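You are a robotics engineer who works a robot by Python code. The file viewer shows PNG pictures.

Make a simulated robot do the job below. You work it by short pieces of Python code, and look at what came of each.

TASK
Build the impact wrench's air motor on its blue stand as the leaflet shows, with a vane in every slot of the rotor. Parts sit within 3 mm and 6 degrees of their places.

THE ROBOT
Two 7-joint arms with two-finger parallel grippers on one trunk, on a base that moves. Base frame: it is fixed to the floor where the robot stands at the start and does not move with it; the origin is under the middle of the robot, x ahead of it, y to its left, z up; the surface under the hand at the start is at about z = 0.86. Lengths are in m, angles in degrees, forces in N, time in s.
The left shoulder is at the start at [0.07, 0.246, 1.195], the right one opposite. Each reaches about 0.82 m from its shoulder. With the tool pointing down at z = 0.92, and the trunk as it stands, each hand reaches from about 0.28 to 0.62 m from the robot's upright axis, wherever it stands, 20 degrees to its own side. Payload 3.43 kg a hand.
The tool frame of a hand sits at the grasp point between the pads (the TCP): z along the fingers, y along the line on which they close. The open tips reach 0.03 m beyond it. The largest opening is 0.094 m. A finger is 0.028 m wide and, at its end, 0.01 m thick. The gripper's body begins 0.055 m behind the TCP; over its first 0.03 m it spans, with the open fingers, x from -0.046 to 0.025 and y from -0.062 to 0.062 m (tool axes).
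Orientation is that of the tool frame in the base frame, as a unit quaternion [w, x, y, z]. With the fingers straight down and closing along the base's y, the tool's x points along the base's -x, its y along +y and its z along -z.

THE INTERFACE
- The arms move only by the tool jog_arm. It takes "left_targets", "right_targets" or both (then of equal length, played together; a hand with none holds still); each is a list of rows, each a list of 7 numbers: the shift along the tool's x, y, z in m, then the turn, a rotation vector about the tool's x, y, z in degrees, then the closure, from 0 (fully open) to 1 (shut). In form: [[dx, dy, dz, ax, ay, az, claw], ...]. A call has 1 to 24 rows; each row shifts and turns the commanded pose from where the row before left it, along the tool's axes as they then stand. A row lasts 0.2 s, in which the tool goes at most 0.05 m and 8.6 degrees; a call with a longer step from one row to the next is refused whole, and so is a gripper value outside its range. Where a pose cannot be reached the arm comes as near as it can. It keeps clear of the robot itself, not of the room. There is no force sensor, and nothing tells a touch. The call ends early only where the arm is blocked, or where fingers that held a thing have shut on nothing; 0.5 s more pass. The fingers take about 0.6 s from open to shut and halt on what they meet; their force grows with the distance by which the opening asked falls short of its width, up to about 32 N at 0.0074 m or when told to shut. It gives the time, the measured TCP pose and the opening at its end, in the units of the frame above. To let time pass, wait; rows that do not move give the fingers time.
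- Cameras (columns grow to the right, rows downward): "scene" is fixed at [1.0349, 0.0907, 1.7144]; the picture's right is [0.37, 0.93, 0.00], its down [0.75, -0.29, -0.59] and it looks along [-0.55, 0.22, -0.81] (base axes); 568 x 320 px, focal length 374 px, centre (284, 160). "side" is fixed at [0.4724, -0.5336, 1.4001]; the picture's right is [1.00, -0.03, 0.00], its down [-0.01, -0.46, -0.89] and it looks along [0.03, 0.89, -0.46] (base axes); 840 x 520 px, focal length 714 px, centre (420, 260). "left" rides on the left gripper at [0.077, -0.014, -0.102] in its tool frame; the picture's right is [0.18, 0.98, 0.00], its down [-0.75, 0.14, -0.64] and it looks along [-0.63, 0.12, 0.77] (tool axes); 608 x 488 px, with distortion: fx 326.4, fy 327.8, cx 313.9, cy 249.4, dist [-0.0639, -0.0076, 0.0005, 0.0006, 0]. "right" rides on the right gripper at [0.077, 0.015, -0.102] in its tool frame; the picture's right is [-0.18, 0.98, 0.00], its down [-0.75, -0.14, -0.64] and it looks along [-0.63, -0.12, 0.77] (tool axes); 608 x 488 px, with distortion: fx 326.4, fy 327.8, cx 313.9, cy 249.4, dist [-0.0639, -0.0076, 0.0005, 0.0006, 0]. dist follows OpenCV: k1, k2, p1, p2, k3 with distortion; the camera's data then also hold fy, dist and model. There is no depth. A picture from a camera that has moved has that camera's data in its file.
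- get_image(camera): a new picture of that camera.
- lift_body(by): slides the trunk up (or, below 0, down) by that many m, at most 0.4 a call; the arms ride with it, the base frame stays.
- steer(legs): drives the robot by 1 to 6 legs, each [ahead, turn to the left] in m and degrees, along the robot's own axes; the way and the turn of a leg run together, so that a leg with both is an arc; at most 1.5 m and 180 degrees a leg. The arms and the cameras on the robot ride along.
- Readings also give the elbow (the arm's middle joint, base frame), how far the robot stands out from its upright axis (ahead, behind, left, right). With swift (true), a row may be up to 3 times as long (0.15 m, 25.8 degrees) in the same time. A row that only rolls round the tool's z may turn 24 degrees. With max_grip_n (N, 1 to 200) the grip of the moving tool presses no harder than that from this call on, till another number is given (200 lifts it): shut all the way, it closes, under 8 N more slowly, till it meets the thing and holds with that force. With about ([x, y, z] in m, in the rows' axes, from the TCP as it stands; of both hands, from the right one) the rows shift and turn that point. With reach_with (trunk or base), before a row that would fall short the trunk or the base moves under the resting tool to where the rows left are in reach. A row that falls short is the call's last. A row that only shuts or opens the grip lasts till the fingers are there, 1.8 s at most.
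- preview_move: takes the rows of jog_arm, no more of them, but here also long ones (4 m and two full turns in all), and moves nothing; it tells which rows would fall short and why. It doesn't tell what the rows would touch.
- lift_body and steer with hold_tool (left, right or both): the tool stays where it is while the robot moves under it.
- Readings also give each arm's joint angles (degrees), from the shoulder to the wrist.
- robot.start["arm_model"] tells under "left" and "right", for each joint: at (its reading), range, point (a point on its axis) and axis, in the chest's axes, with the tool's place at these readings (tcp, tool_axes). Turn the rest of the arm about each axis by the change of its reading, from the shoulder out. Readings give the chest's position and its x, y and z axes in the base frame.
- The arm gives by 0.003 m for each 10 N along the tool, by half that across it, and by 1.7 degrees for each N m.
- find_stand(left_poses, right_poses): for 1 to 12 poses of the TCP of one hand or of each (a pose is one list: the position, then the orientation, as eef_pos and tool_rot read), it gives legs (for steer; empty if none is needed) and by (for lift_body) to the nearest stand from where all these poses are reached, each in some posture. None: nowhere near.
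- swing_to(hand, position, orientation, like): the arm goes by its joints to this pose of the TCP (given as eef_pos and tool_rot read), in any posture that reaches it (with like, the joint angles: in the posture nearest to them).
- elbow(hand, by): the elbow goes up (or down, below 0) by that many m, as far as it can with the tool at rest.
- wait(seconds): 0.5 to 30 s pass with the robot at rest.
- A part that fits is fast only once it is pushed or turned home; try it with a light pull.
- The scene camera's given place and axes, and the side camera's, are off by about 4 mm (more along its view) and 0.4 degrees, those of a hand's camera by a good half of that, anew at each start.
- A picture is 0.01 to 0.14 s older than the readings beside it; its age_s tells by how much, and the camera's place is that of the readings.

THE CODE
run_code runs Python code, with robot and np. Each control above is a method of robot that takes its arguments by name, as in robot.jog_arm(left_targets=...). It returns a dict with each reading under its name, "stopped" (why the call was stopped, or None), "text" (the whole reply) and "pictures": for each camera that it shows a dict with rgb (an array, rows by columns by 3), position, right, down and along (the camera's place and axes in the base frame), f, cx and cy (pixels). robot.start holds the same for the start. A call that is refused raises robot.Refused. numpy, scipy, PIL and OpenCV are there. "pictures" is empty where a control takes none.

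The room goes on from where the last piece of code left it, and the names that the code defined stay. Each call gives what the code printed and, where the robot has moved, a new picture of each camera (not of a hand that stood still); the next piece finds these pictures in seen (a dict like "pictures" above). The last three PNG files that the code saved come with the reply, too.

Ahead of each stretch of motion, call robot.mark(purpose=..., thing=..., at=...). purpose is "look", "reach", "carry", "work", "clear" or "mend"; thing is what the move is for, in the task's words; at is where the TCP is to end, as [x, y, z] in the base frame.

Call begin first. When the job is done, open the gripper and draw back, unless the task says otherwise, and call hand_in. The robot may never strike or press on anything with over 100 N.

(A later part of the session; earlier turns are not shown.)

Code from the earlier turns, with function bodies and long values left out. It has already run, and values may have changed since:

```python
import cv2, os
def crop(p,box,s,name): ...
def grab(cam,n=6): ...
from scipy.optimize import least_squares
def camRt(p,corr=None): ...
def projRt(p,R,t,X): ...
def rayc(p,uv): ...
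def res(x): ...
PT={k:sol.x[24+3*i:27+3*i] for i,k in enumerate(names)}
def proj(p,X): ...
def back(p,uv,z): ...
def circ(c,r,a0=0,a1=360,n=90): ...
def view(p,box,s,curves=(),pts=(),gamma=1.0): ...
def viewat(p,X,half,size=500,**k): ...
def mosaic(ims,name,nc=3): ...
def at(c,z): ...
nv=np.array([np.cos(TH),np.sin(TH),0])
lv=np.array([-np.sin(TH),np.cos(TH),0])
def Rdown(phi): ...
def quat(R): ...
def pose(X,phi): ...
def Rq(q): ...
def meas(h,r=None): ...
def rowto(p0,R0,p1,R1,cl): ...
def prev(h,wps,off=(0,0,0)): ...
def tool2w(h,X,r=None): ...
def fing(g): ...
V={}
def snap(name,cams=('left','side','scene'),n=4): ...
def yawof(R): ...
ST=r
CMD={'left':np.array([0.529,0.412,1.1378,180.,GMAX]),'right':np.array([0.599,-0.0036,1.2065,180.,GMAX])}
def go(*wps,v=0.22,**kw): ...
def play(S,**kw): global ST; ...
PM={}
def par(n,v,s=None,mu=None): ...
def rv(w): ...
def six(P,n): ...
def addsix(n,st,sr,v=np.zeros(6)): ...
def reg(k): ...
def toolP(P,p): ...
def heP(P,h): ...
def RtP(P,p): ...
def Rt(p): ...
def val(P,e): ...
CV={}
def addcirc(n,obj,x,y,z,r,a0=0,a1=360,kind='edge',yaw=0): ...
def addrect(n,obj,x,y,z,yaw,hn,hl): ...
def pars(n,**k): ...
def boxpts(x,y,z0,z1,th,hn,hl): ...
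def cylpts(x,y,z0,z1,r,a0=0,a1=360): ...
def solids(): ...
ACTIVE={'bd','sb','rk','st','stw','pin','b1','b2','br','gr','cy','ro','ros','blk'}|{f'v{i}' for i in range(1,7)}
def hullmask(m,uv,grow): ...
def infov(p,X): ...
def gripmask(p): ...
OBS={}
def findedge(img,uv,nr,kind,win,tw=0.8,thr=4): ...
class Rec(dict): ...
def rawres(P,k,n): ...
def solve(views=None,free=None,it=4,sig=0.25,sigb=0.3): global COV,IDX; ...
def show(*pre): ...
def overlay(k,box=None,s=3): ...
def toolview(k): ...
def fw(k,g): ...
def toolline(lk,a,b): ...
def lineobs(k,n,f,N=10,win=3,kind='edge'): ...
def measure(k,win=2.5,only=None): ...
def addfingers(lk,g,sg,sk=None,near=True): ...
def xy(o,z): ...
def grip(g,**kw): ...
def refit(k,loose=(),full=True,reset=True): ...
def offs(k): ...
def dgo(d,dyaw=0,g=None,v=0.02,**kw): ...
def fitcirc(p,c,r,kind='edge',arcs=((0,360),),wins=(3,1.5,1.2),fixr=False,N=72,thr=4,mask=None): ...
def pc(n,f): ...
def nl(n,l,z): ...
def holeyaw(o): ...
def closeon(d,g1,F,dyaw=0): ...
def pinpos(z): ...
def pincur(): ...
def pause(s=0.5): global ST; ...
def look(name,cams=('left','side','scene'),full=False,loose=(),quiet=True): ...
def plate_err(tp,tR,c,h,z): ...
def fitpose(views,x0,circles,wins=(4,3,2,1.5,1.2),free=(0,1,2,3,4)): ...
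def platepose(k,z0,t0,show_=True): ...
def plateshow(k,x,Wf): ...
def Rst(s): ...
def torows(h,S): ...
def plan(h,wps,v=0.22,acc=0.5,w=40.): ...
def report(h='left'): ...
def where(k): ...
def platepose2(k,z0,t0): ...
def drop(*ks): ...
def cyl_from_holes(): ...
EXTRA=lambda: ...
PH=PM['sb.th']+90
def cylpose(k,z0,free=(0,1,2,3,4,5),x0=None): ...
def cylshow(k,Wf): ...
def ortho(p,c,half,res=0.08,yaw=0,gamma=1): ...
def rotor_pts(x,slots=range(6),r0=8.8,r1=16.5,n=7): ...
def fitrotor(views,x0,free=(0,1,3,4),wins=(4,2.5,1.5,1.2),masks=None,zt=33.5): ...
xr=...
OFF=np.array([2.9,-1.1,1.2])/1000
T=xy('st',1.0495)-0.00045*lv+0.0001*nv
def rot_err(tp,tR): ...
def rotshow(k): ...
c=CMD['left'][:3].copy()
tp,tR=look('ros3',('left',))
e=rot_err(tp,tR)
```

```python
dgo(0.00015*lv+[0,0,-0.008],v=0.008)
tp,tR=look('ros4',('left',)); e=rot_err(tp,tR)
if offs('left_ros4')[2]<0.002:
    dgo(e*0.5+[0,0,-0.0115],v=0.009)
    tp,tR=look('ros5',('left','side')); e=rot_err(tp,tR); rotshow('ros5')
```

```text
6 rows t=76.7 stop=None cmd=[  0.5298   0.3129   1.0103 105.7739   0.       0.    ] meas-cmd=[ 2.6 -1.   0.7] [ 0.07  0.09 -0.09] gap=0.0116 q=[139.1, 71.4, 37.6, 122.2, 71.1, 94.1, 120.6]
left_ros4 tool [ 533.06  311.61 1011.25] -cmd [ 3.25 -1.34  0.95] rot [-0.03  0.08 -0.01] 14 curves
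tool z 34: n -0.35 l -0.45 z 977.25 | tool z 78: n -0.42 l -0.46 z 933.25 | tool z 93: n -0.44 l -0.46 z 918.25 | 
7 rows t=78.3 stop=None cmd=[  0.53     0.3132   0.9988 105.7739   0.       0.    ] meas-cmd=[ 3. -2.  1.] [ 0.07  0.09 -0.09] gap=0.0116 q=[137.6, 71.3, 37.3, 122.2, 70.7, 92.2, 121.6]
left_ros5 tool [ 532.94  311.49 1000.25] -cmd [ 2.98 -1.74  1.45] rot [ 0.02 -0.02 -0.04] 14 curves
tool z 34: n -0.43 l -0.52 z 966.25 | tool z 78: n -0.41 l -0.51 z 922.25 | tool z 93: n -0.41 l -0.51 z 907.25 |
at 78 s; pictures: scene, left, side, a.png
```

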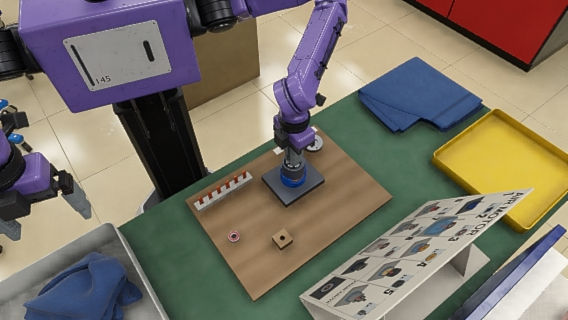

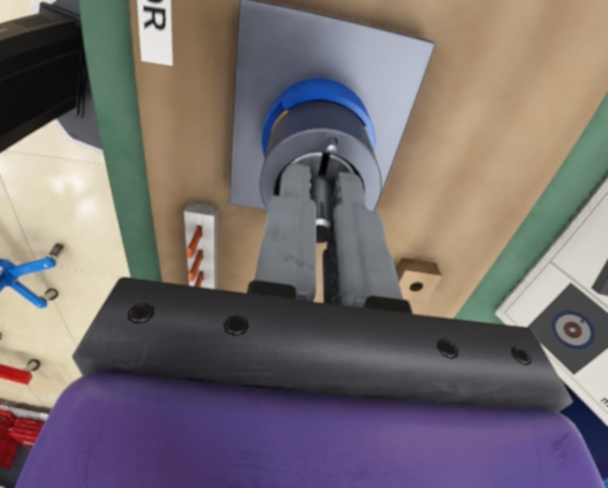

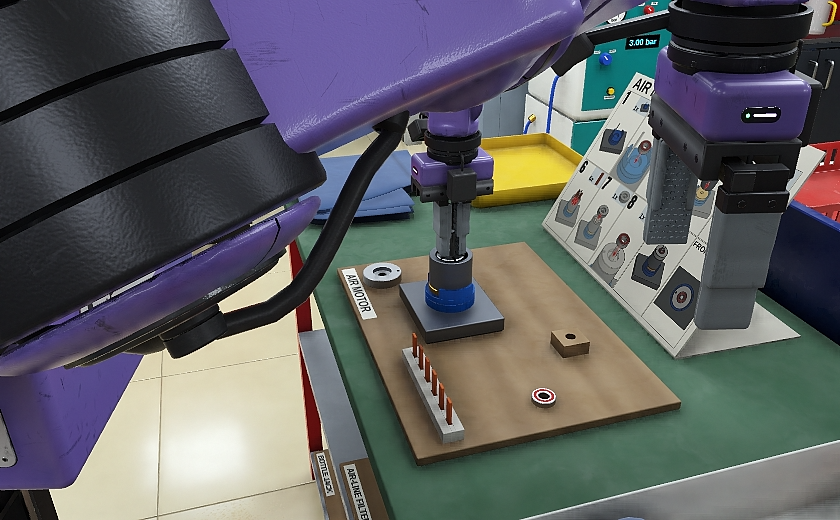

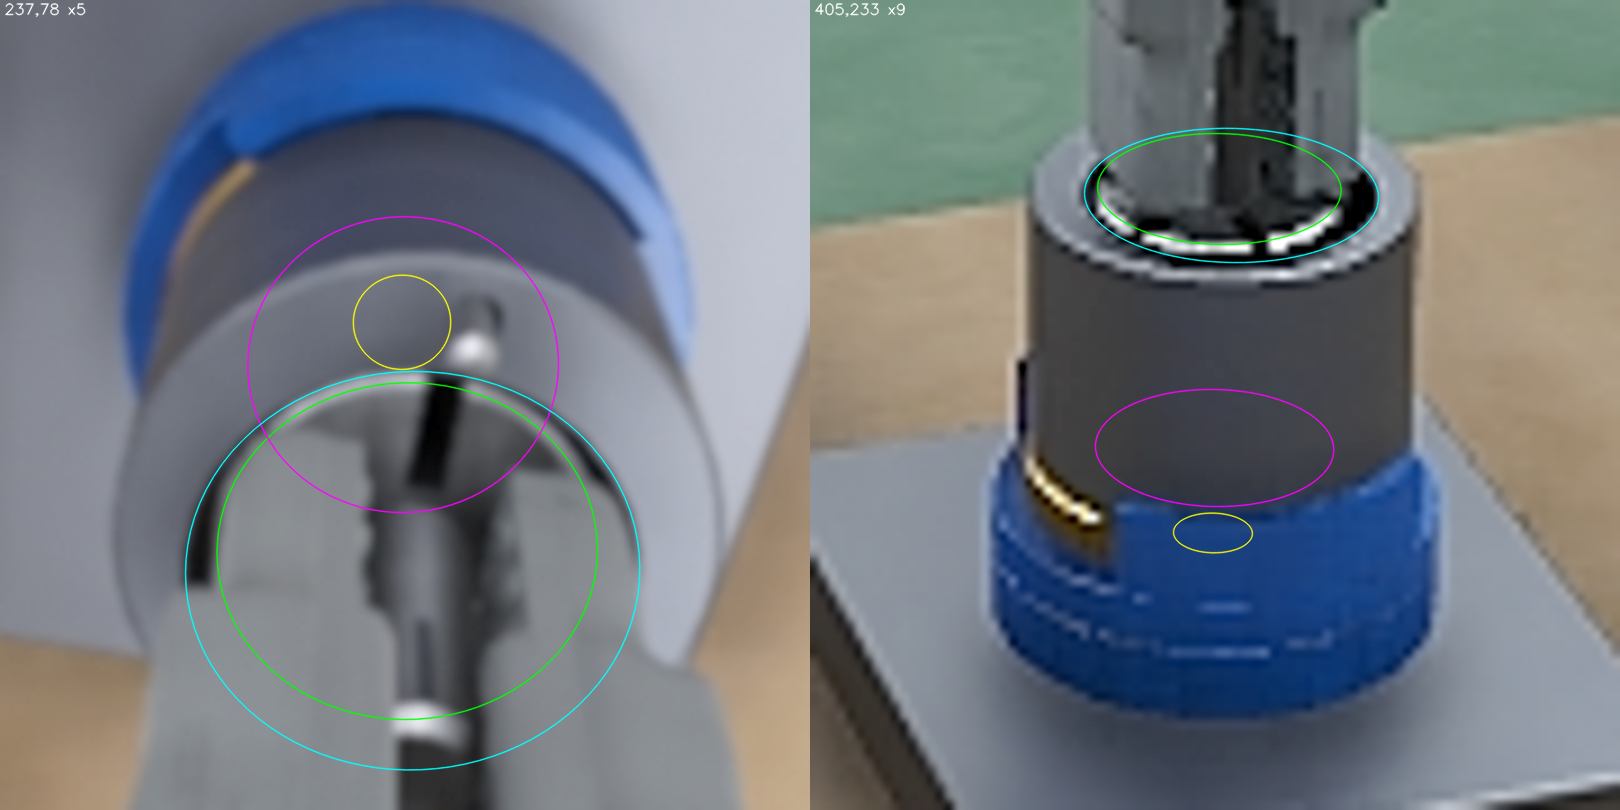

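```python
s=CMD['left'].copy(); s[2]-=0.0015; s[:3]+=0.0004*nv+0.0004*lv
play(np.array([s]))
tp,tR=look('ros6',('left',)); e=rot_err(tp,tR)
robot.mark(purpose='clear',thing='rotor',at=xy('st',1.04).tolist())
grip(0.034)
HELD=[]; ACTIVE.add('roP')
dgo([0,0,0.043],v=0.06)
tp,tR=look('roo',quiet=False)
XR,r,n=fitrotor([V['left_roo']],[*xy('st',0)[:2]*1000,966.2,PH-60,1.72]); print(XR,r,n,(XR[:3]-xy('st',0)*1000)@nv,(XR[:3]-xy('st',0)*1000)@lv)
mosaic([ortho(V['left_roo'],XR[:3],32,yaw=PH-90),viewat(V['side_roo'],xy('st',.96),0.05,800)],'a.png')
```

```text
1 rows t=78.8 stop=None cmd=[  0.5302   0.3137   0.9973 105.7739   0.       0.    ] meas-cmd=[ 2.9 -2.4  2.5] [ 0.07  0.09 -0.09] gap=0.0116 q=[137.5, 71.3, 37.3, 122.1, 70.8, 92.2, 121.6]
left_ros6 tool [ 532.96  311.54 1000.24] -cmd [ 2.72 -2.18  2.94] rot [-0.03 -0.01 -0.02] 14 curves
tool z 34: n -0.41 l -0.50 z 966.24 | tool z 78: n -0.41 l -0.52 z 922.24 | tool z 93: n -0.41 l -0.53 z 907.24 | 
1 rows t=79.3 stop=None cmd=[  0.5302   0.3137   0.9973 105.7739   0.034    0.    ] meas-cmd=[ 3.8 -1.6  0.4] [ 0.07  0.09 -0.09] gap=0.0334 q=[137.2, 71.2, 37.2, 122.0, 70.7, 91.8, 121.7]
5 rows t=80.8 stop=None cmd=[  0.5302   0.3137   1.0403 105.7739   0.034    0.    ] meas-cmd=[ 3.1  1.  -0. ] [ 0.09 -0.07 -0.09] gap=0.0334 q=[142.9, 71.4, 38.5, 121.5, 72.2, 98.9, 117.6]
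{'bd0': (52, -0.02, 0.04), 'bd2': (40, 0.08, 0.08), 'lb0': (16, -0.13, 0.06), 'lb2': (15, -0.18, 0.06), 'lb3': (10, -0.14, 0.05), 'sb0': (52, -0.01, 0.04), 'sb1': (51, 0.09, 0.1), 'sb2': (64, 0.19, 0.16), 'rk1': (6, 0.21, 0.07), 'rk2': (6, -0.02, 0.09), 'st_f0': (7, -0.81, 0.23), 'st_w0': (12, 0.08, 0.1), 'st_f1': (16, 0.2, 0.61), 'pin_t': (9, -0.48, 0.23), 'b2_r': (6, 0.22, 0.04)}
left_roo tool [ 533.93  312.63 1040.71] -cmd [ 3.68 -1.09  0.41] rot [-0.07  0.02 -0.03]
 15 curves
[533.0766 311.8876 966.2     45.8267   1.5392] 0.075 [[14, 14, 14, 4, 0, 4]] -0.21515977600680236 -0.5281943241068452
at 81 s; pictures: scene, left, side, a.png
```

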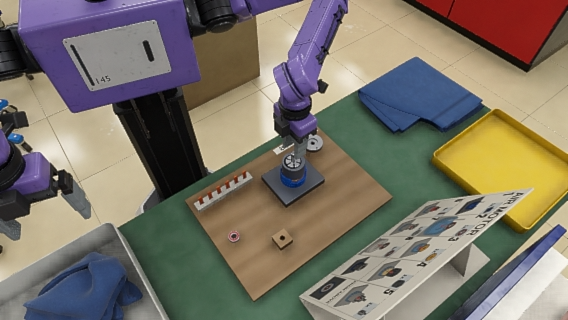

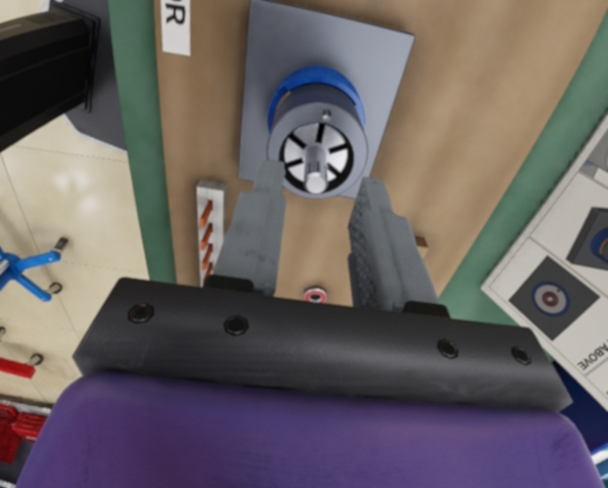

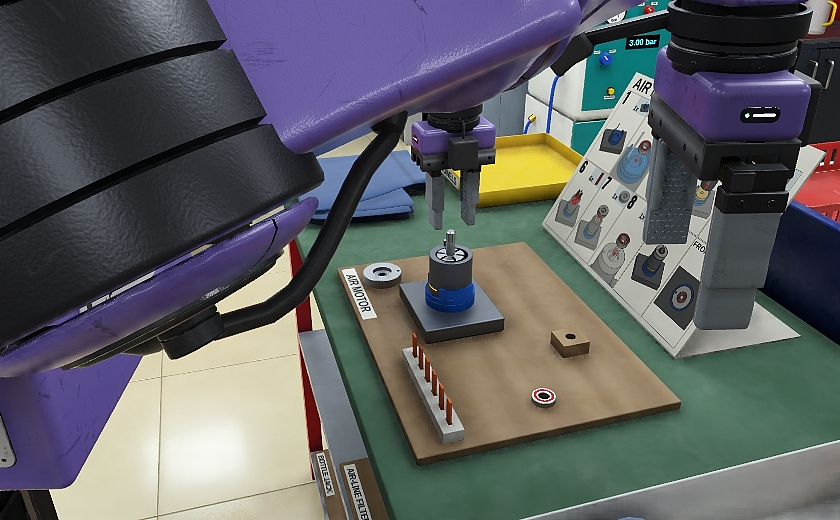

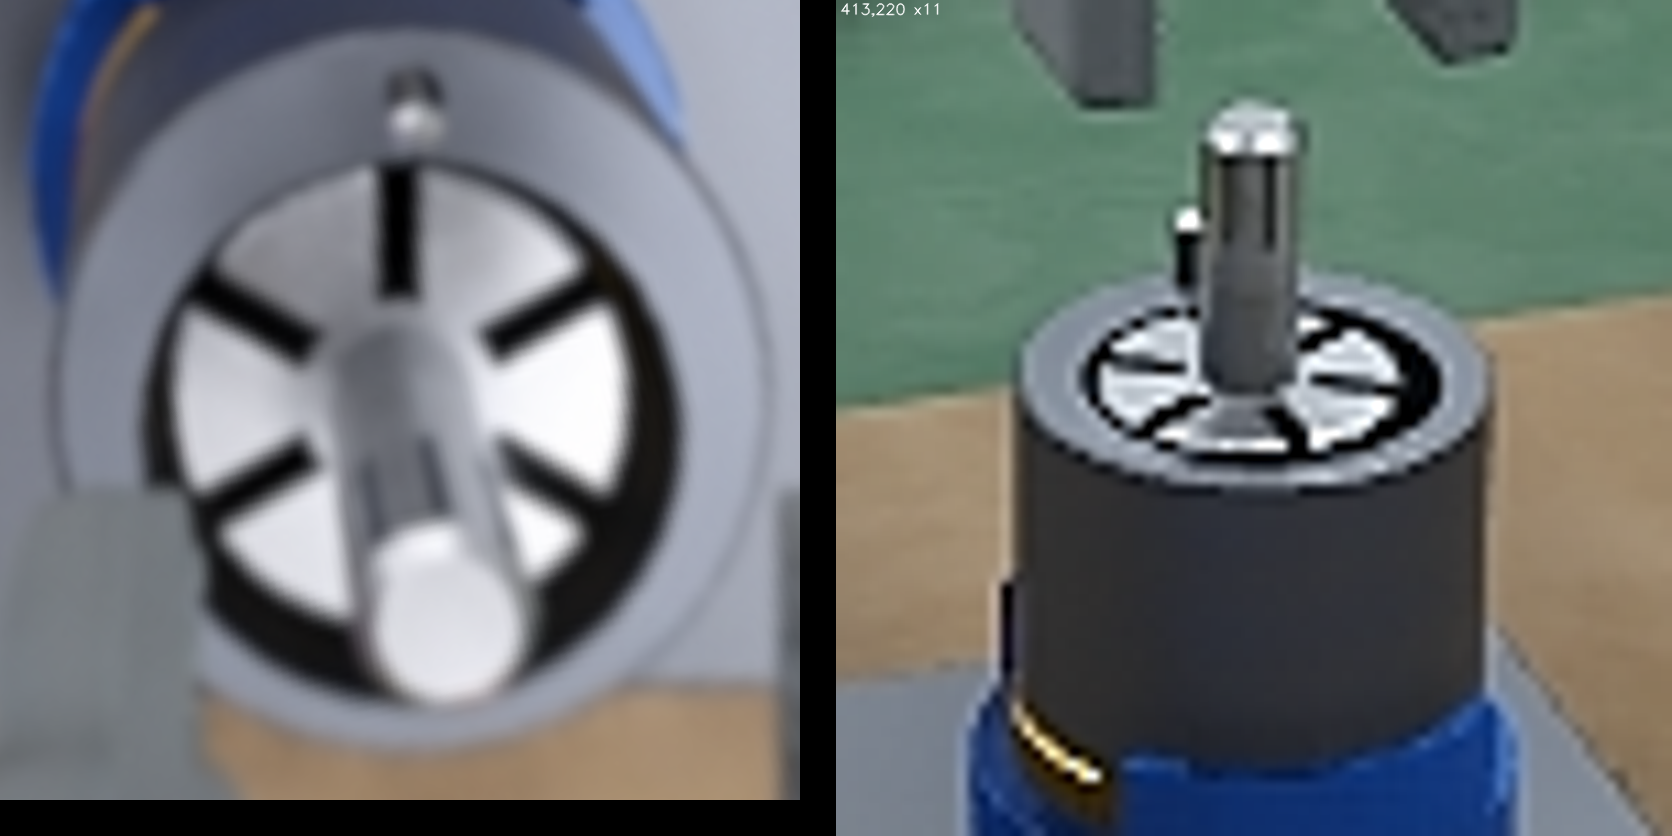

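```python
drop('left_ros2','left_ros4','left_ros5','left_ros6','left_rog'); OBS.pop(('left_roo','pin_t'),None); CV['pin_t']=('none',)+CV['pin_t'][1:]
def planeview(p,o,e1,e2,h1,h2,res=0.1,gamma=1,grid=5):
    a=np.arange(-h1,h1,res)+res/2; b=np.arange(-h2,h2,res)+res/2; U,W=np.meshgrid(a,-b)
    X=(np.array(o)+U[...,None]*np.array(e1)+W[...,None]*np.array(e2))/1000
    uv=(proj(p,X)-0.5).astype(np.float32); im=cv2.remap(p['f32'],uv[...,0],uv[...,1],cv2.INTER_CUBIC)
    im=np.ascontiguousarray((255*(np.clip(im,0,255)/255)**gamma).astype(np.uint8))
    if grid:
        for x in np.arange(-(h1//grid)*grid,h1,grid):
            for y in np.arange(-(h2//grid)*grid,h2,grid): cv2.circle(im,(int(round((x+h1)/res-.5)),int(round((h2-y)/res-.5))),3 if x==0 and y==0 else 1,(0,255,0),-1)
    return im
show('rk'); a=np.radians(PM['rk.th']); rn=np.array([np.cos(a),np.sin(a),0]); rl=np.array([-np.sin(a),np.cos(a),0]); ez=np.array([0,0,1.])
o=xy('rk',0.9)*1000
mosaic([planeview(V[k],o,rl,ez,85,20) for k in('left_roh','left_brh','right0','left0')],'a.png',1)
```

```text
rk x=500.09 y=132.25 z=886.09 th=15.42 hn=12.21 hl=82.04
at 81 s; pictures: a.png
```

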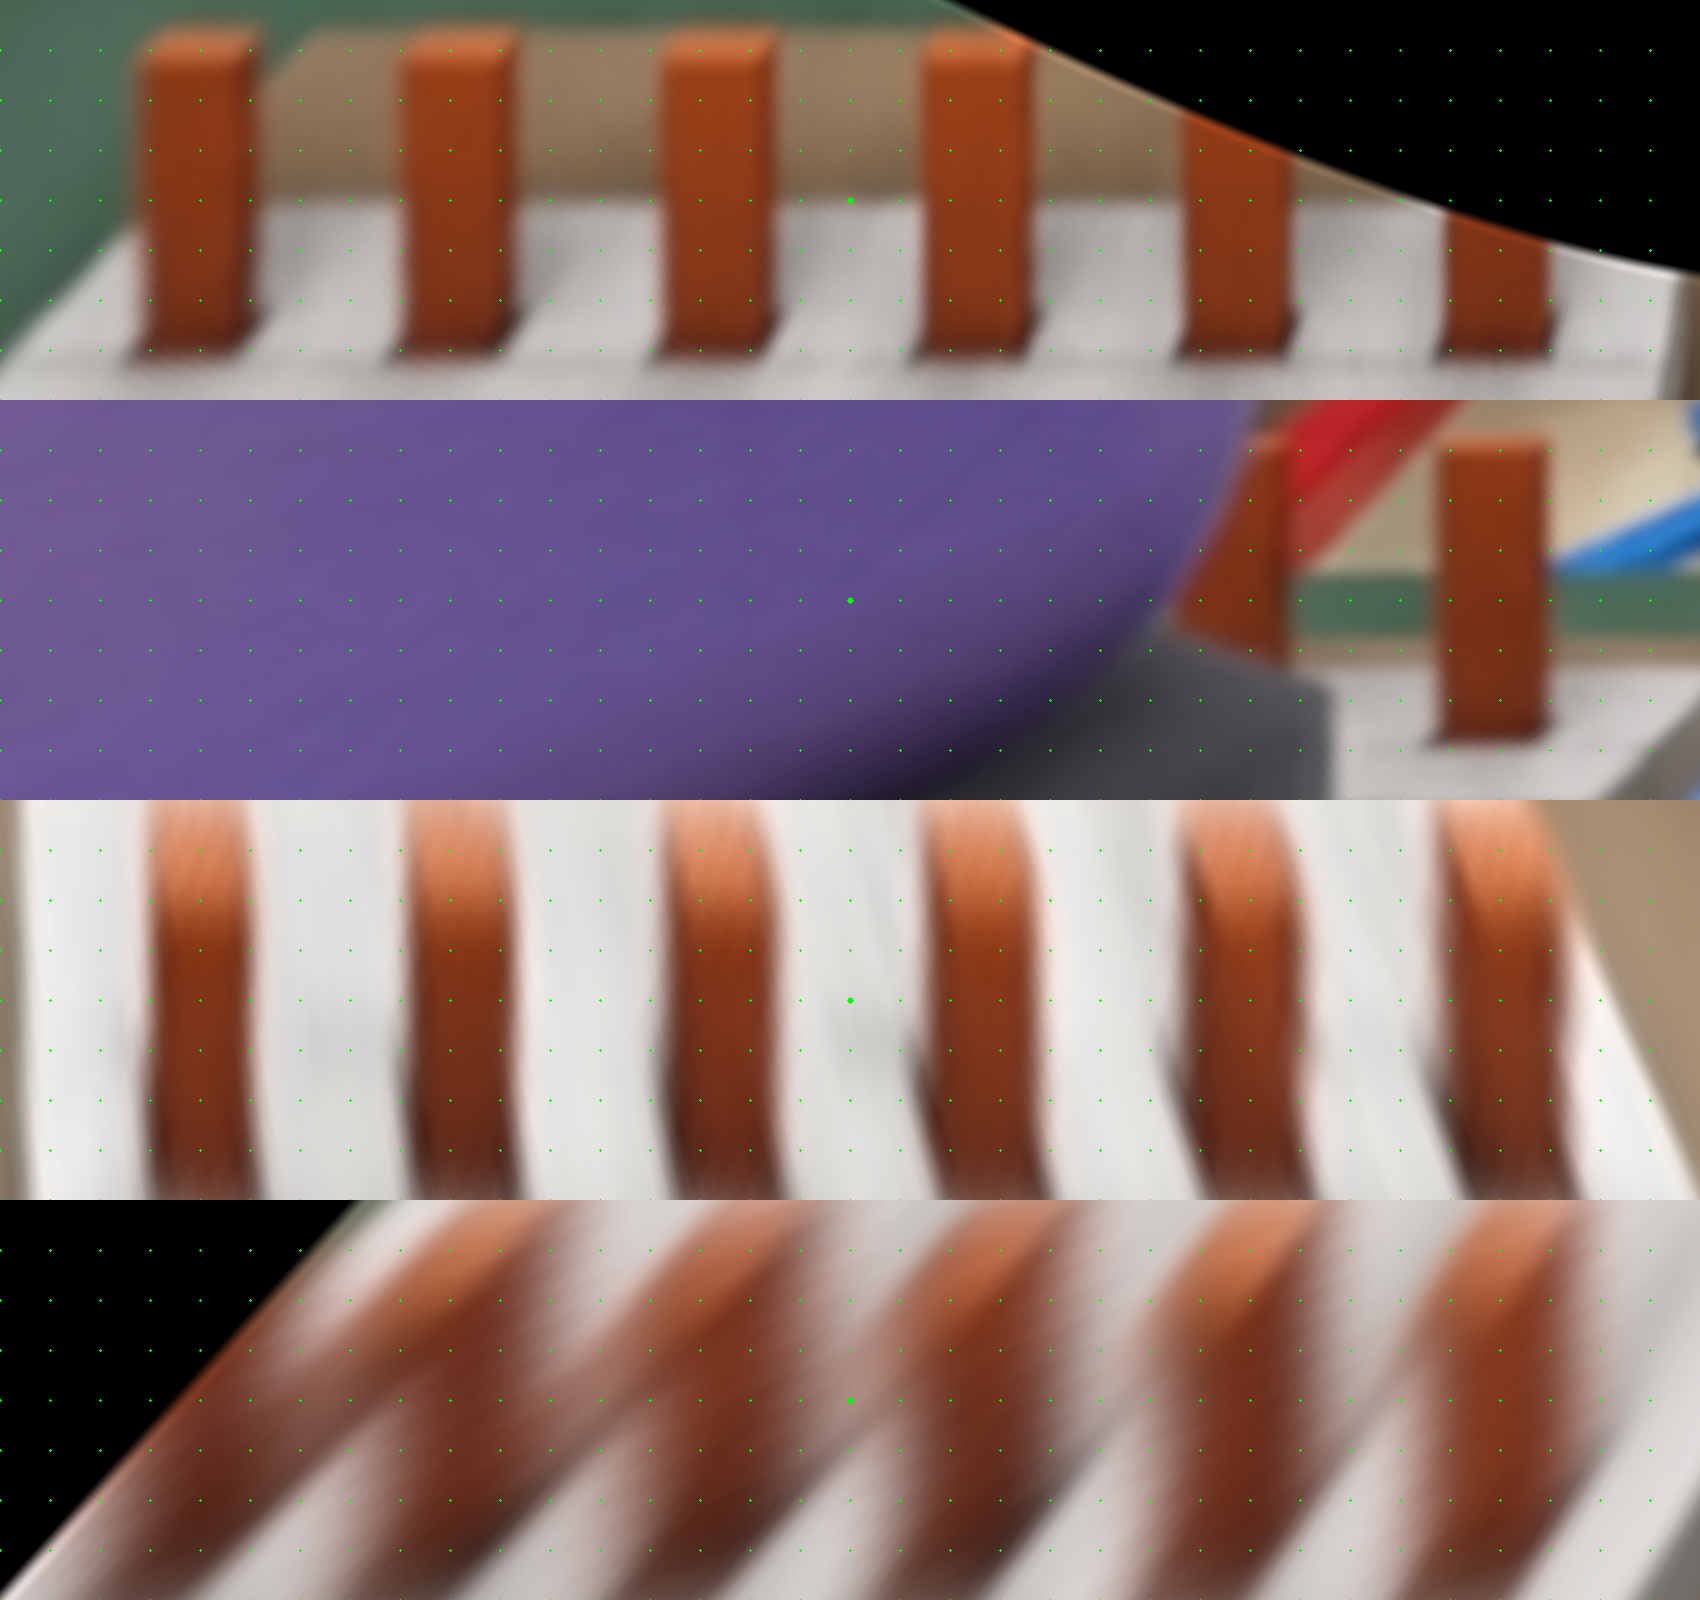

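```python
VX=9.7; VTOP=915.5
def vanepos(i,z=VTOP):
    a=np.radians(PM['rk.th']); return xy('rk',z/1000)+(65-26*(i-1))/1000*np.array([-np.sin(a),np.cos(a),0])
PT['v1']=vanepos(1); PT['v6']=vanepos(6)
def ex(phi): return Rdown(phi)[:,0]
def to_vane(i,phi,OFF=np.array([2.6,-1.0,1.0])/1000,pre=()):
    T=vanepos(i,VTOP+36)-VX/1000*ex(phi)
    robot.mark(purpose='reach',thing='vane',at=at(T,(VTOP+18)/1000).tolist())
    go(*pre,(at(T,1.02)-OFF,phi,0.024,0.05,0.2),(at(T,0.965)-OFF,phi,0.024,0,0.08),(T-OFF,phi,0.024,0,0.03))
    tp,tR=look(f'v{i}h',full=True); b=(vanepos(i)-tp)@tR*1000; print('vane top in tool',b)
    return tp,tR,b
def vanebox(c,R,z0,z1,hw=5.15,ht=1.45):
    """wire frame; c (m), R columns = width, thickness, length axes; z0..z1 mm along the length"""
    q=np.array([[hw,ht],[hw,-ht],[-hw,-ht],[-hw,ht],[hw,ht]])
    L=[np.c_[q,np.full(5,z)] for z in(z0,z1)]+[np.array([[*a,z0],[*a,z1]]) for a in q[:4]]
    return [c+l@R.T/1000 for l in L]
phi=PM['rk.th']+90
tp,tR,b=to_vane(6,phi)
cur=sum([vanebox(vanepos(i),Rdown(phi),0,29.5) for i in(4,5,6)],[])
mosaic([viewat(V['left_v6h'],vanepos(6,905),0.025,700,curves=cur),viewat(V['left_v6h'],vanepos(6,905),0.025,700)],'a.png')
```

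```text
13 rows t=83.8 stop=None cmd=[  0.5173   0.0612   0.9505 105.4154   0.024    0.    ] meas-cmd=[ 2.1 -1.9  0.2] [-0.02  0.16 -0.05] gap=0.0234 q=[112.7, 26.5, 58.7, 114.7, 80.4, 74.9, 164.3]
left_v6h tool [519.18  59.53 951.53] -cmd [ 1.84 -1.71  1.03] rot [ 0.09  0.15 -0.06] 6 curves
vane top in tool [ 9.877   0.8148 36.0517]
at 84 s; pictures: scene, left, side, a.png
```

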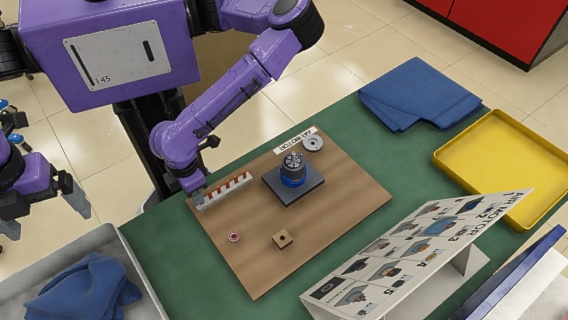

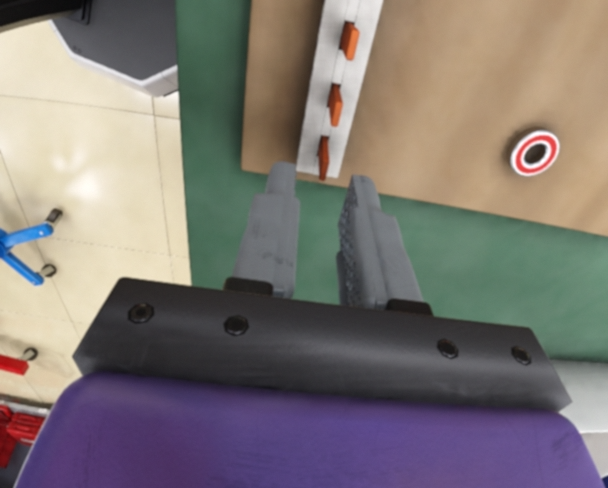

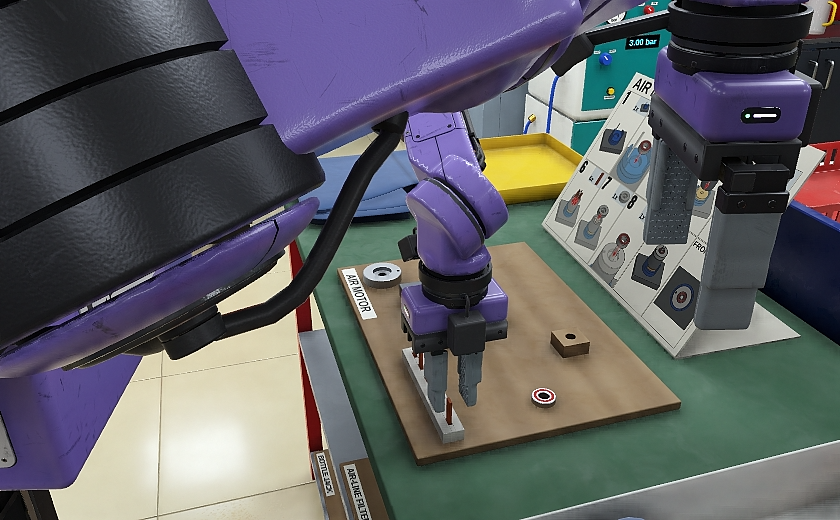

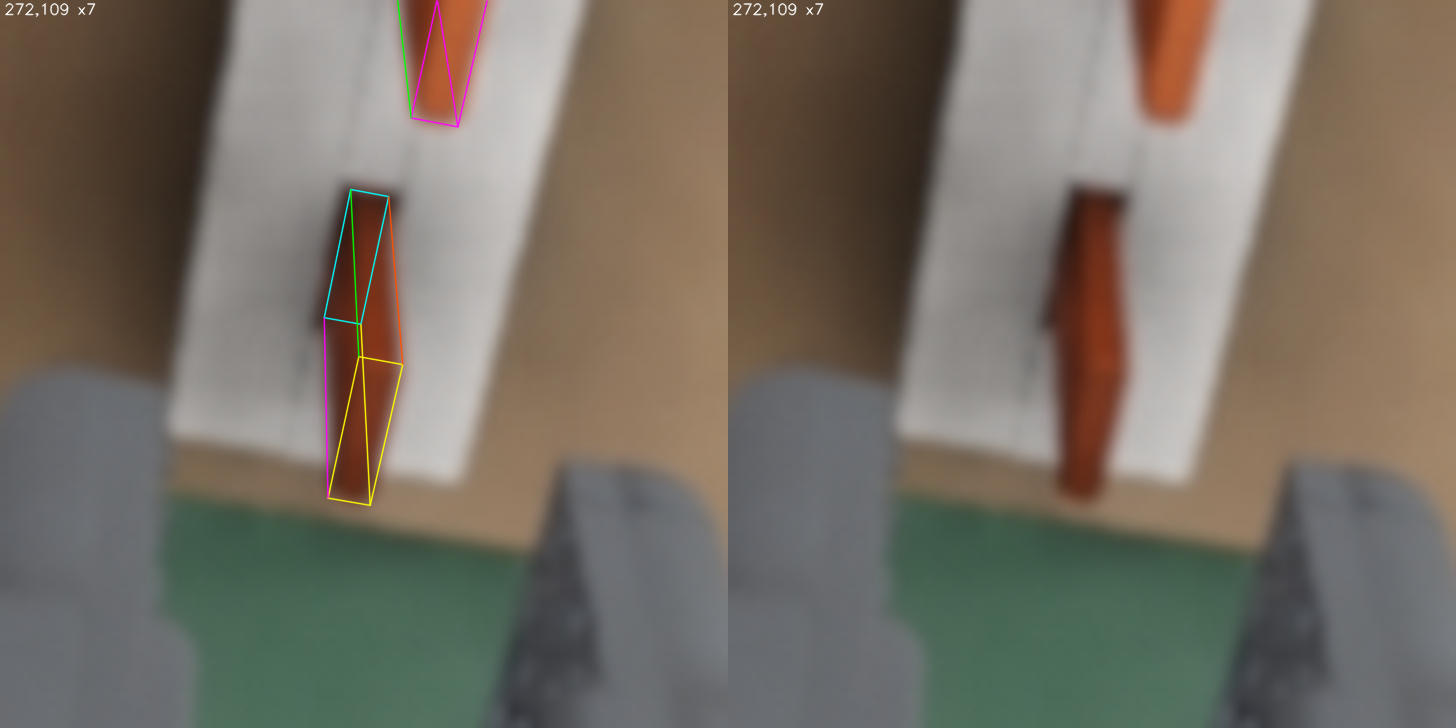

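```python
def take_vane(i,tp,tR,b,F=20):
    d=tR@(b-[VX,0,18])/1000
    dgo(d,g=0.017,v=0.025)
    tp,tR=look(f'v{i}d',('left',)); b=(vanepos(i)-tp)@tR*1000; print('vane top in tool',b)
    assert abs(b[2]-18)<2 and abs(b[1])<2.5 and abs(b[0]-VX)<2.5
    closeon(tR@np.array([b[0]-VX,b[1],0])/1000,0.0135,F)
    ACTIVE.discard(f'v{i}')
    tp,tR=look(f'v{i}g',('left','side')); b=(vanepos(i)-tp)@tR*1000; print('vane top in tool',b,'gap',ST['left_finger_gap'])
    return tp,tR,b
tp,tR,b=take_vane(6,tp,tR,b)
cur=vanebox(vanepos(6),Rdown(phi),0,29.5)
mosaic([viewat(V['left_v6g'],vanepos(6,898),0.02,700,curves=cur),viewat(V['side_v6g'],vanepos(6,905),0.035,700)],'a.png')
```

```text
4 rows t=85.0 stop=None cmd=[  0.518    0.0617   0.9324 105.4154   0.017    0.    ] meas-cmd=[ 2.9  1.  -0.2] [-0.02  0.16 -0.14] gap=0.0166 q=[111.5, 25.7, 56.6, 114.1, 79.7, 72.1, 165.5]
left_v6d tool [520.26  62.28 933.31] -cmd [2.22 0.62 0.86] rot [-0.13  0.13 -0.15] 5 curves
vane top in tool [ 7.6244 -0.9869 17.7986]
2 rows t=86.2 stop=None cmd=[  0.5176   0.0594   0.9325 105.4154   0.       0.    ] meas-cmd=[ 1.6  0.7 -0.2] [-0.02  0.16 -0.05] gap=0.002 q=[111.3, 25.2, 56.8, 113.9, 79.7, 72.1, 165.9]
left_v6g tool [519.5   59.52 932.73] -cmd [1.87 0.12 0.27] rot [-0.02  0.15 -0.1 ] 5 curves
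vane top in tool [10.0481  0.4763 17.2283] gap 0.002
at 86 s; pictures: scene, left, side, a.png
```

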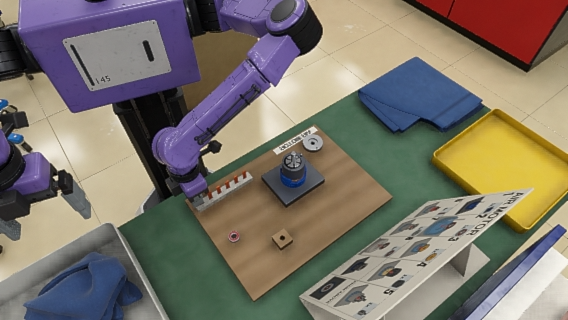

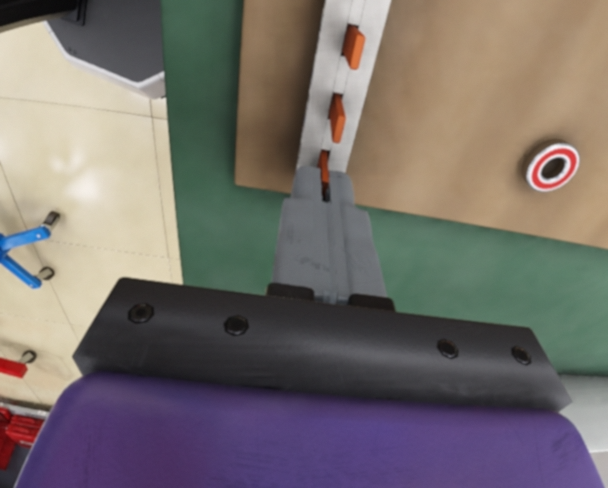

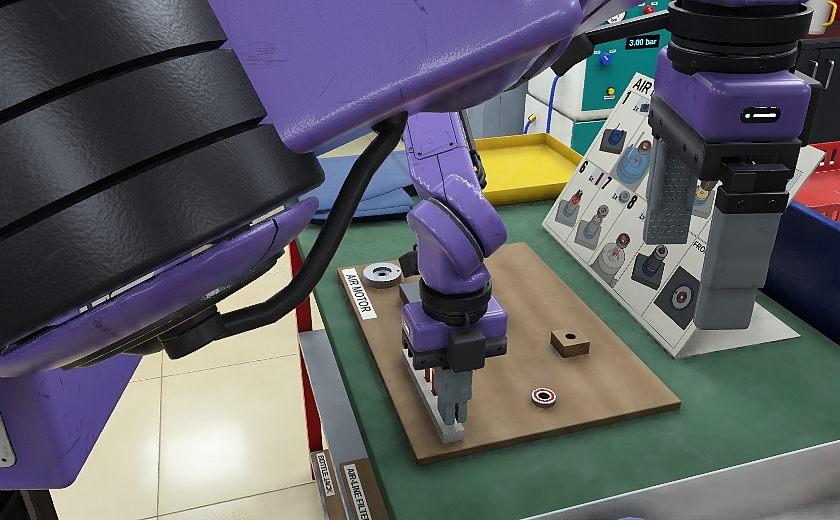

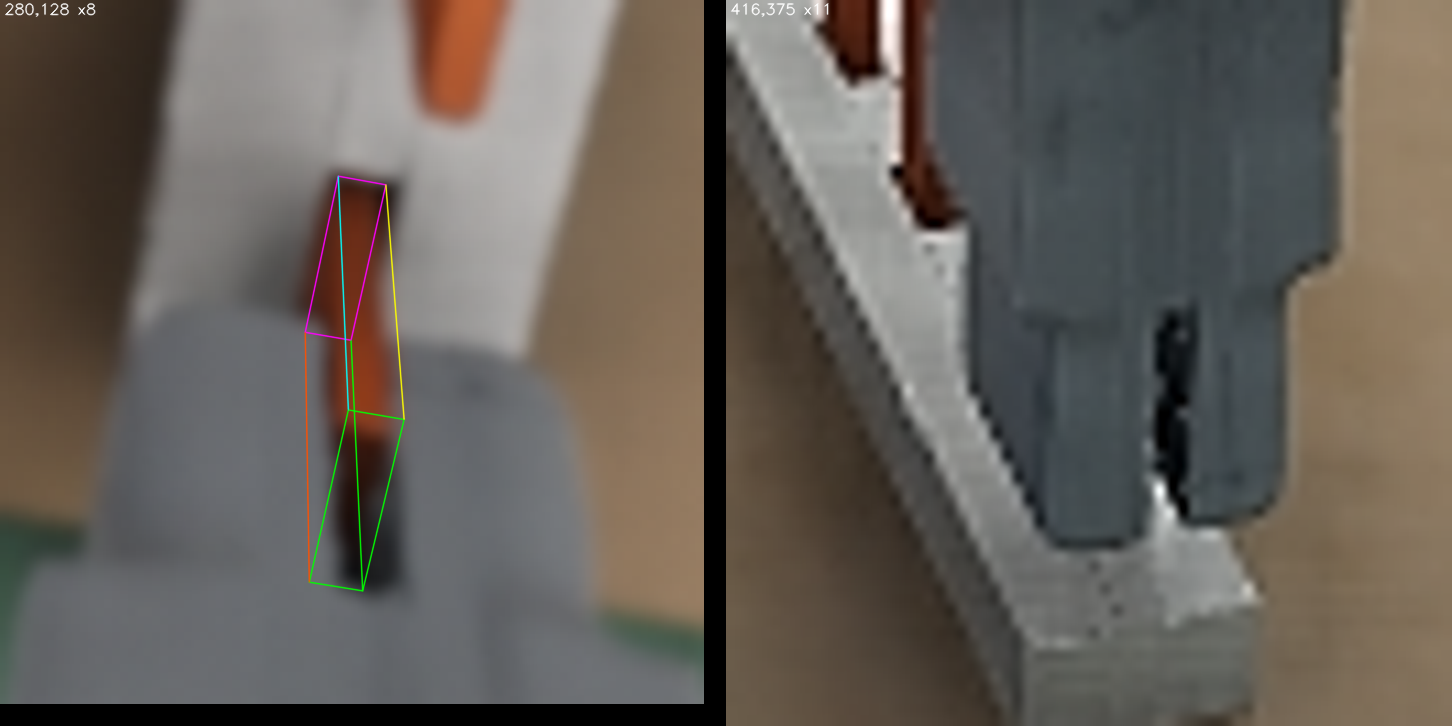

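```python
def slotdir(k): a=np.radians(XR[3]+60*k); return np.array([np.cos(a),np.sin(a),0])
robot.mark(purpose='carry',thing='vane',at=(XR[:3]/1000+slotdir(4)*0.023+[0,0,0.034]).tolist())
c=CMD['left'][:3].copy()
go((c+[0,0,0.015],None,0,0.003,0.02),(c+[0,0,0.05],None,0,0.012,0.08),(c+[0,0,0.075]+0.03*nv+0.015*lv,None,0,0,0.1))
HELD=[np.array([[x,y,z] for x in(.004,.015) for y in(-.002,.002) for z in(.02,.061)])]
tp,tR=look('v6u')
cur=vanebox(tp+tR@np.array([10.05,0,0])/1000,tR,17.2,60)
mosaic([viewat(V['left_v6u'],cur[0][0]-[0,0,.025],0.016,600,curves=cur),viewat(V['left_v6u'],cur[0][0]-[0,0,.025],0.016,600),viewat(V['side_v6u'],cur[0][0]-[0,0,.03],0.022,600,curves=cur),viewat(V['side_v6u'],cur[0][0]-[0,0,.03],0.022,600),viewat(V['scene_v6u'],cur[0][0]-[0,0,.03],0.03,600,curves=cur),viewat(V['scene_v6u'],cur[0][0]-[0,0,.03],0.03,600)],'a.png',2)
```

```text
9 rows t=88.4 stop=None cmd=[  0.5426   0.0818   1.0075 105.4154   0.       0.    ] meas-cmd=[ 2.5 -1.2  0. ] [-0.09  0.07 -0.05] gap=0.0022 q=[119.5, 30.5, 59.9, 112.4, 86.3, 81.3, 153.5]
left_v6u tool [ 544.98   81.1  1009.45] -cmd [ 2.37 -0.68  2.  ] rot [-0.14  0.11 -0.1 ] 7 curves
at 88 s; pictures: scene, left, side, a.png
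```

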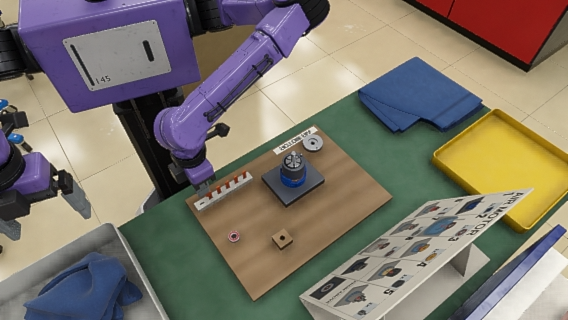

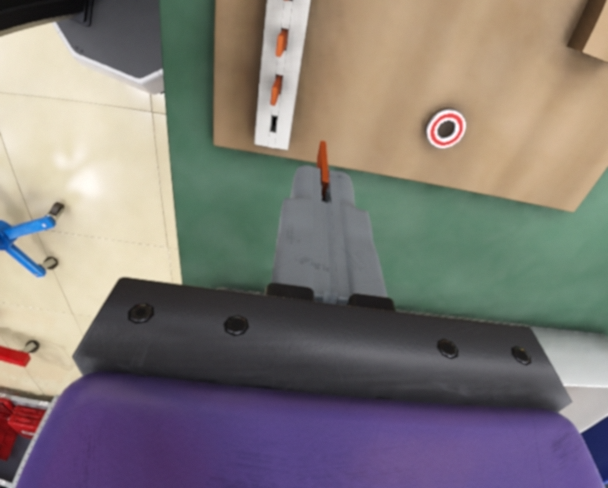

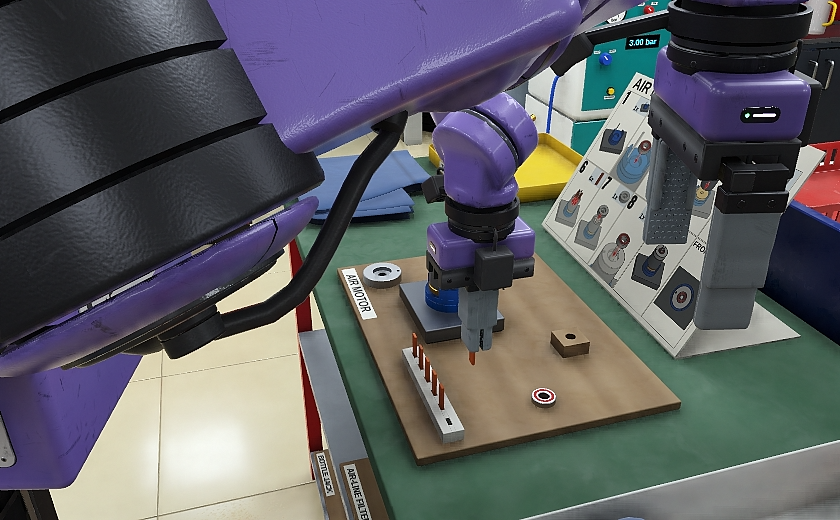

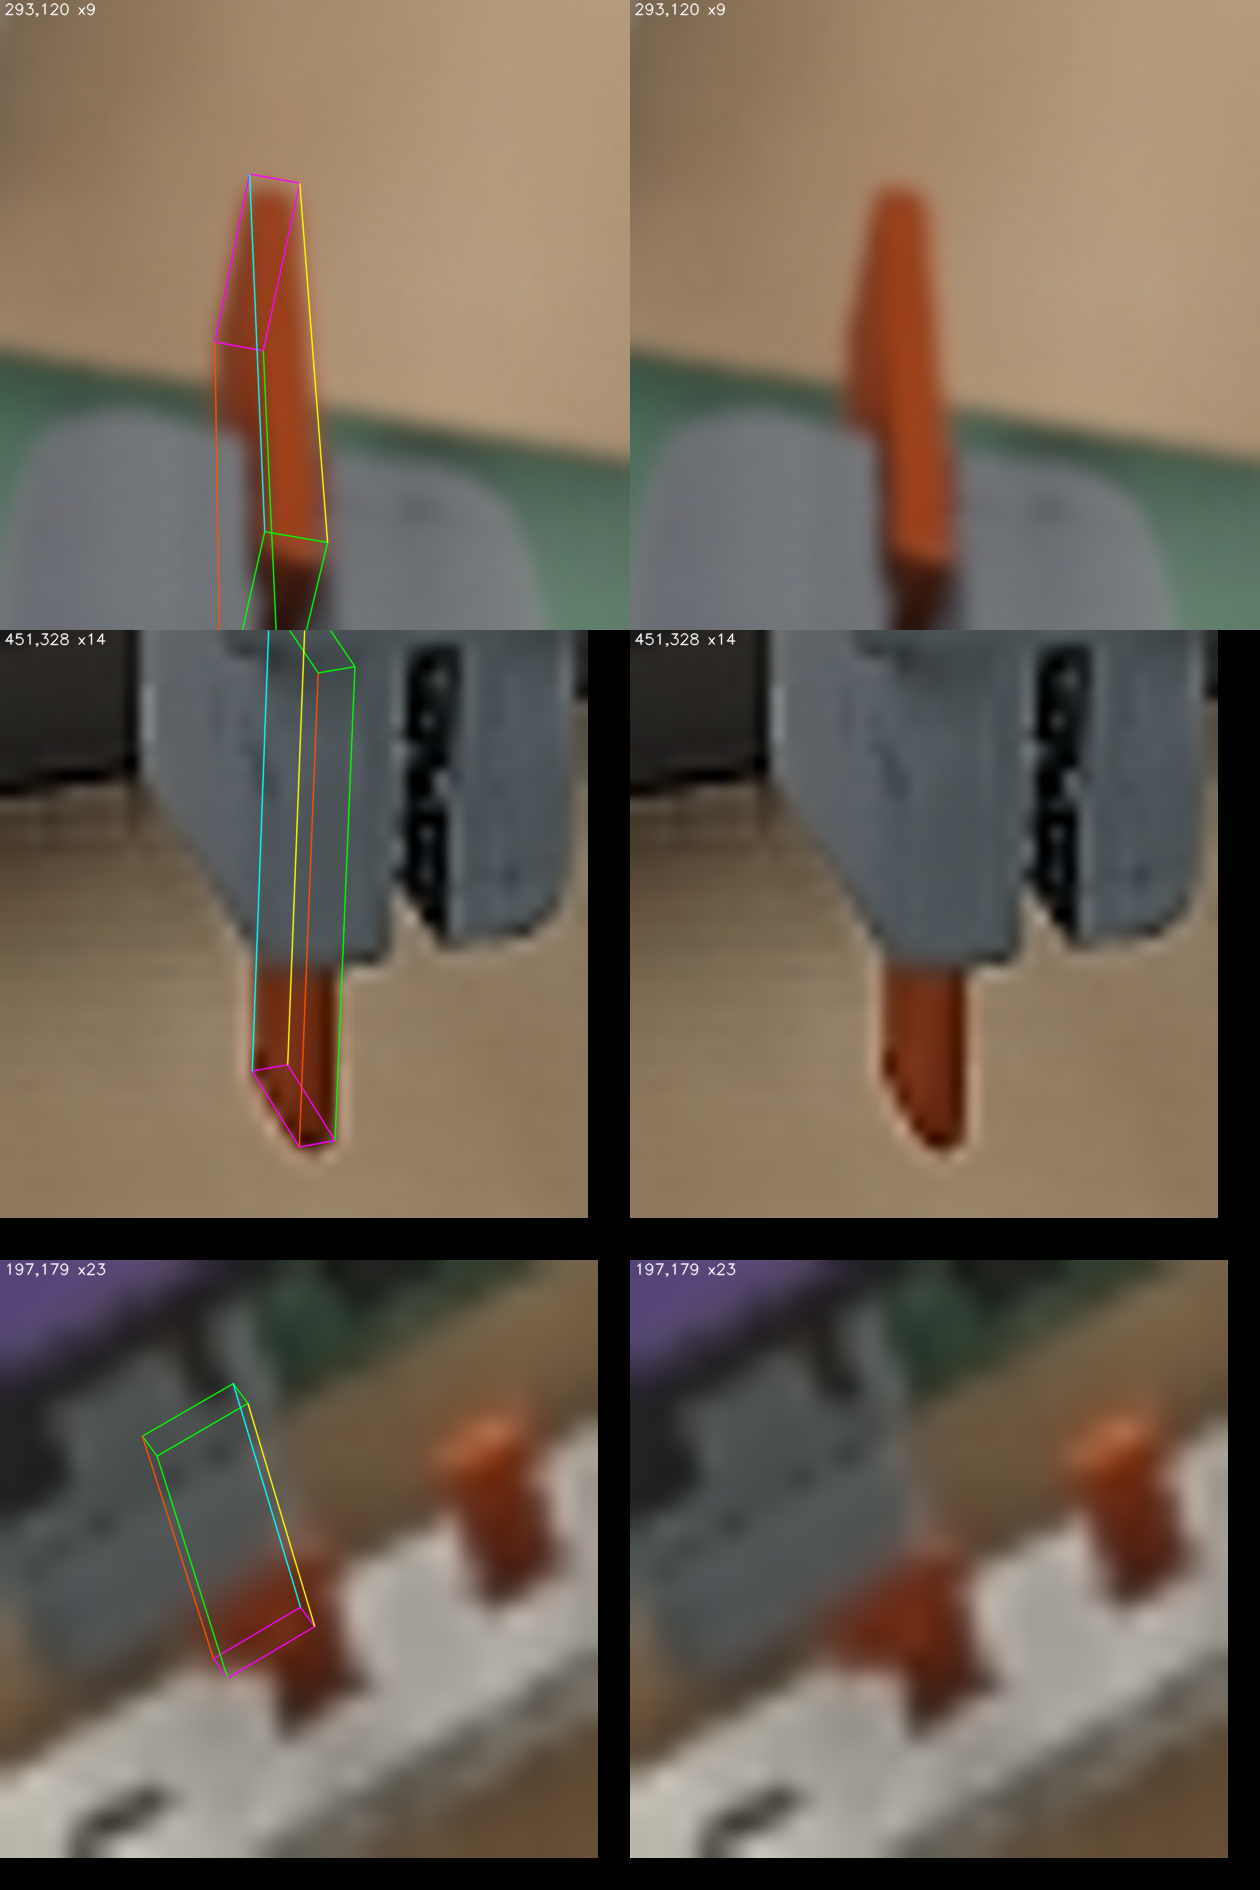

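```python
def fitvane(k,x0,zb,hw=5.1,wins=(3,2,1.5),zr=(34,-6)):
    p=toolview('left_'+k); f=p['f32']; img=np.repeat(((f[...,0]-1.35*f[...,1]))[...,None],3,-1); x=np.array([x0,0,1.45])
    def G(x):
        A=[[x[0]+hw,x[1]+x[2],z] for z in np.linspace(zr[0],zb+zr[1],10)]+[[x[0]+u,x[1]-x[2],zb-1] for u in np.linspace(-3.5,3,8)]+[[x[0]+hw-0.15,x[1]+u,zb-0.3] for u in(-.4,0,.4)]
        T=[[0,0,1]]*10+[[1,0,0]]*8+[[0,1,0]]*3; N=[[0,1,0]]*10+[[0,-1,0]]*8+[[1,0,0]]*3
        return np.array(A),np.array(T),np.array(N)
    for win in wins:
        A,T,N=G(x); uv=proj(p,A/1000); tg=proj(p,(A+.01*T)/1000)-uv; tg/=np.linalg.norm(tg,axis=1)[:,None]; nr=np.stack([-tg[:,1],tg[:,0]],-1); nr*=np.sign(((proj(p,(A+.01*N)/1000)-uv)*nr).sum(1))[:,None]
        d,g=findedge(img,uv,nr,'bright',win,0.4,3); m=uv+nr*d[:,None]
        s=least_squares(lambda x:((proj(p,G(x)[0]/1000)-m)*nr).sum(1)[g],x,loss='cauchy',f_scale=.3); x=s.x
    print('vane end in tool x,y,half thick',np.round(x,2),'res',np.round(np.std(s.fun),2),g.sum()); return np.array([x[0],x[1],zb])
VB=fitvane('v6u',9.5,60.2)
def slot_err(name,k,VB,rt,upd=True):
    global XR
    p=V['left_'+name]; tp,tR=toolP(PM,p)
    x,r,n=fitrotor([p],XR,zt=32.5); 
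    if upd: XR=x
    a=np.radians(x[3]+60*k); u=np.array([np.cos(a),np.sin(a),0]); t=np.array([-u[1],u[0],0])
    d=(tp*1000+tR@VB)-x[:3]; dy=(x[3]+60*k+180-yawof(tR)+180)%360-180
    print(f'rotor {np.round(x,2)} res {r} {n} | vane end: r {d@u:.2f} tang {d@t:.2f} height {d[2]:.2f} yaw to go {dy:.2f}')
    return ((rt-d@u)*u-(d@t)*t)/1000,dy,np.array([d@u,d@t,d[2]])
def to_slot(name,k,phi,VB,rt,OFF=np.array([3.0,-1.0,1.0])/1000,pre=(),h=3.0):
    u=slotdir(k); R=Rdown(phi); T=(XR[:3]+rt*u+[0,0,h]-R@VB)/1000-OFF
    go(*pre,(T+0.007*u+[0,0,0.052],phi,0,0.022,0.18),(T+0.002*u+[0,0,0.016],phi,0,0.004,0.05),(T,phi,0,0,0.016))
    look(name,loose=()); return slot_err(name,k,VB,rt)
def vaneshow(name,VB,cams=('left','side')):
    tp,tR=toolP(PM,V['left_'+name]); cur=vanebox(tp+tR@np.array([VB[0],VB[1],0])/1000,tR,VB[2]-43,VB[2],5.1)
    ims=[viewat(V['left_'+name],XR[:3]/1000+[0,0,0.012],0.032,650,curves=cur,gamma=.8)]+[viewat(V[c+'_'+name],XR[:3]/1000+[0,0,0.012],0.036,650,curves=cur,gamma=.8) for c in cams[1:]]
    mosaic(ims,'a.png')
k=4; phi=XR[3]+60*k-180+0.1; rt=14.0; print(phi)
e,dy,d=to_slot('s4a',k,phi,VB,rt); vaneshow('s4a',VB)
```

```text
vane end in tool x,y,half thick [ 9.6  -0.03  1.34] res 0.06 21
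105.92672107541554
15 rows t=91.8 stop=None cmd=[  0.5366   0.2902   1.0284 105.9267   0.       0.    ] meas-cmd=[ 1.9 -1.9  0.3] [-0.18  0.14 -0.24] gap=0.0022 q=[138.6, 66.7, 40.6, 121.3, 75.4, 93.8, 123.0]
left_s4a tool [ 538.85  289.29 1029.81] -cmd [ 2.29 -0.91  1.41] rot [-0.27  0.1  -0.18] 11 curves
rotor [532.99 311.78 966.2   45.9    1.65] res 0.062 [[14, 14, 14, 12, 0, 2]] | vane end: r 13.88 tang -0.72 height 3.38 yaw to go 0.15
at 92 s; pictures: scene, left, side, a.png
```

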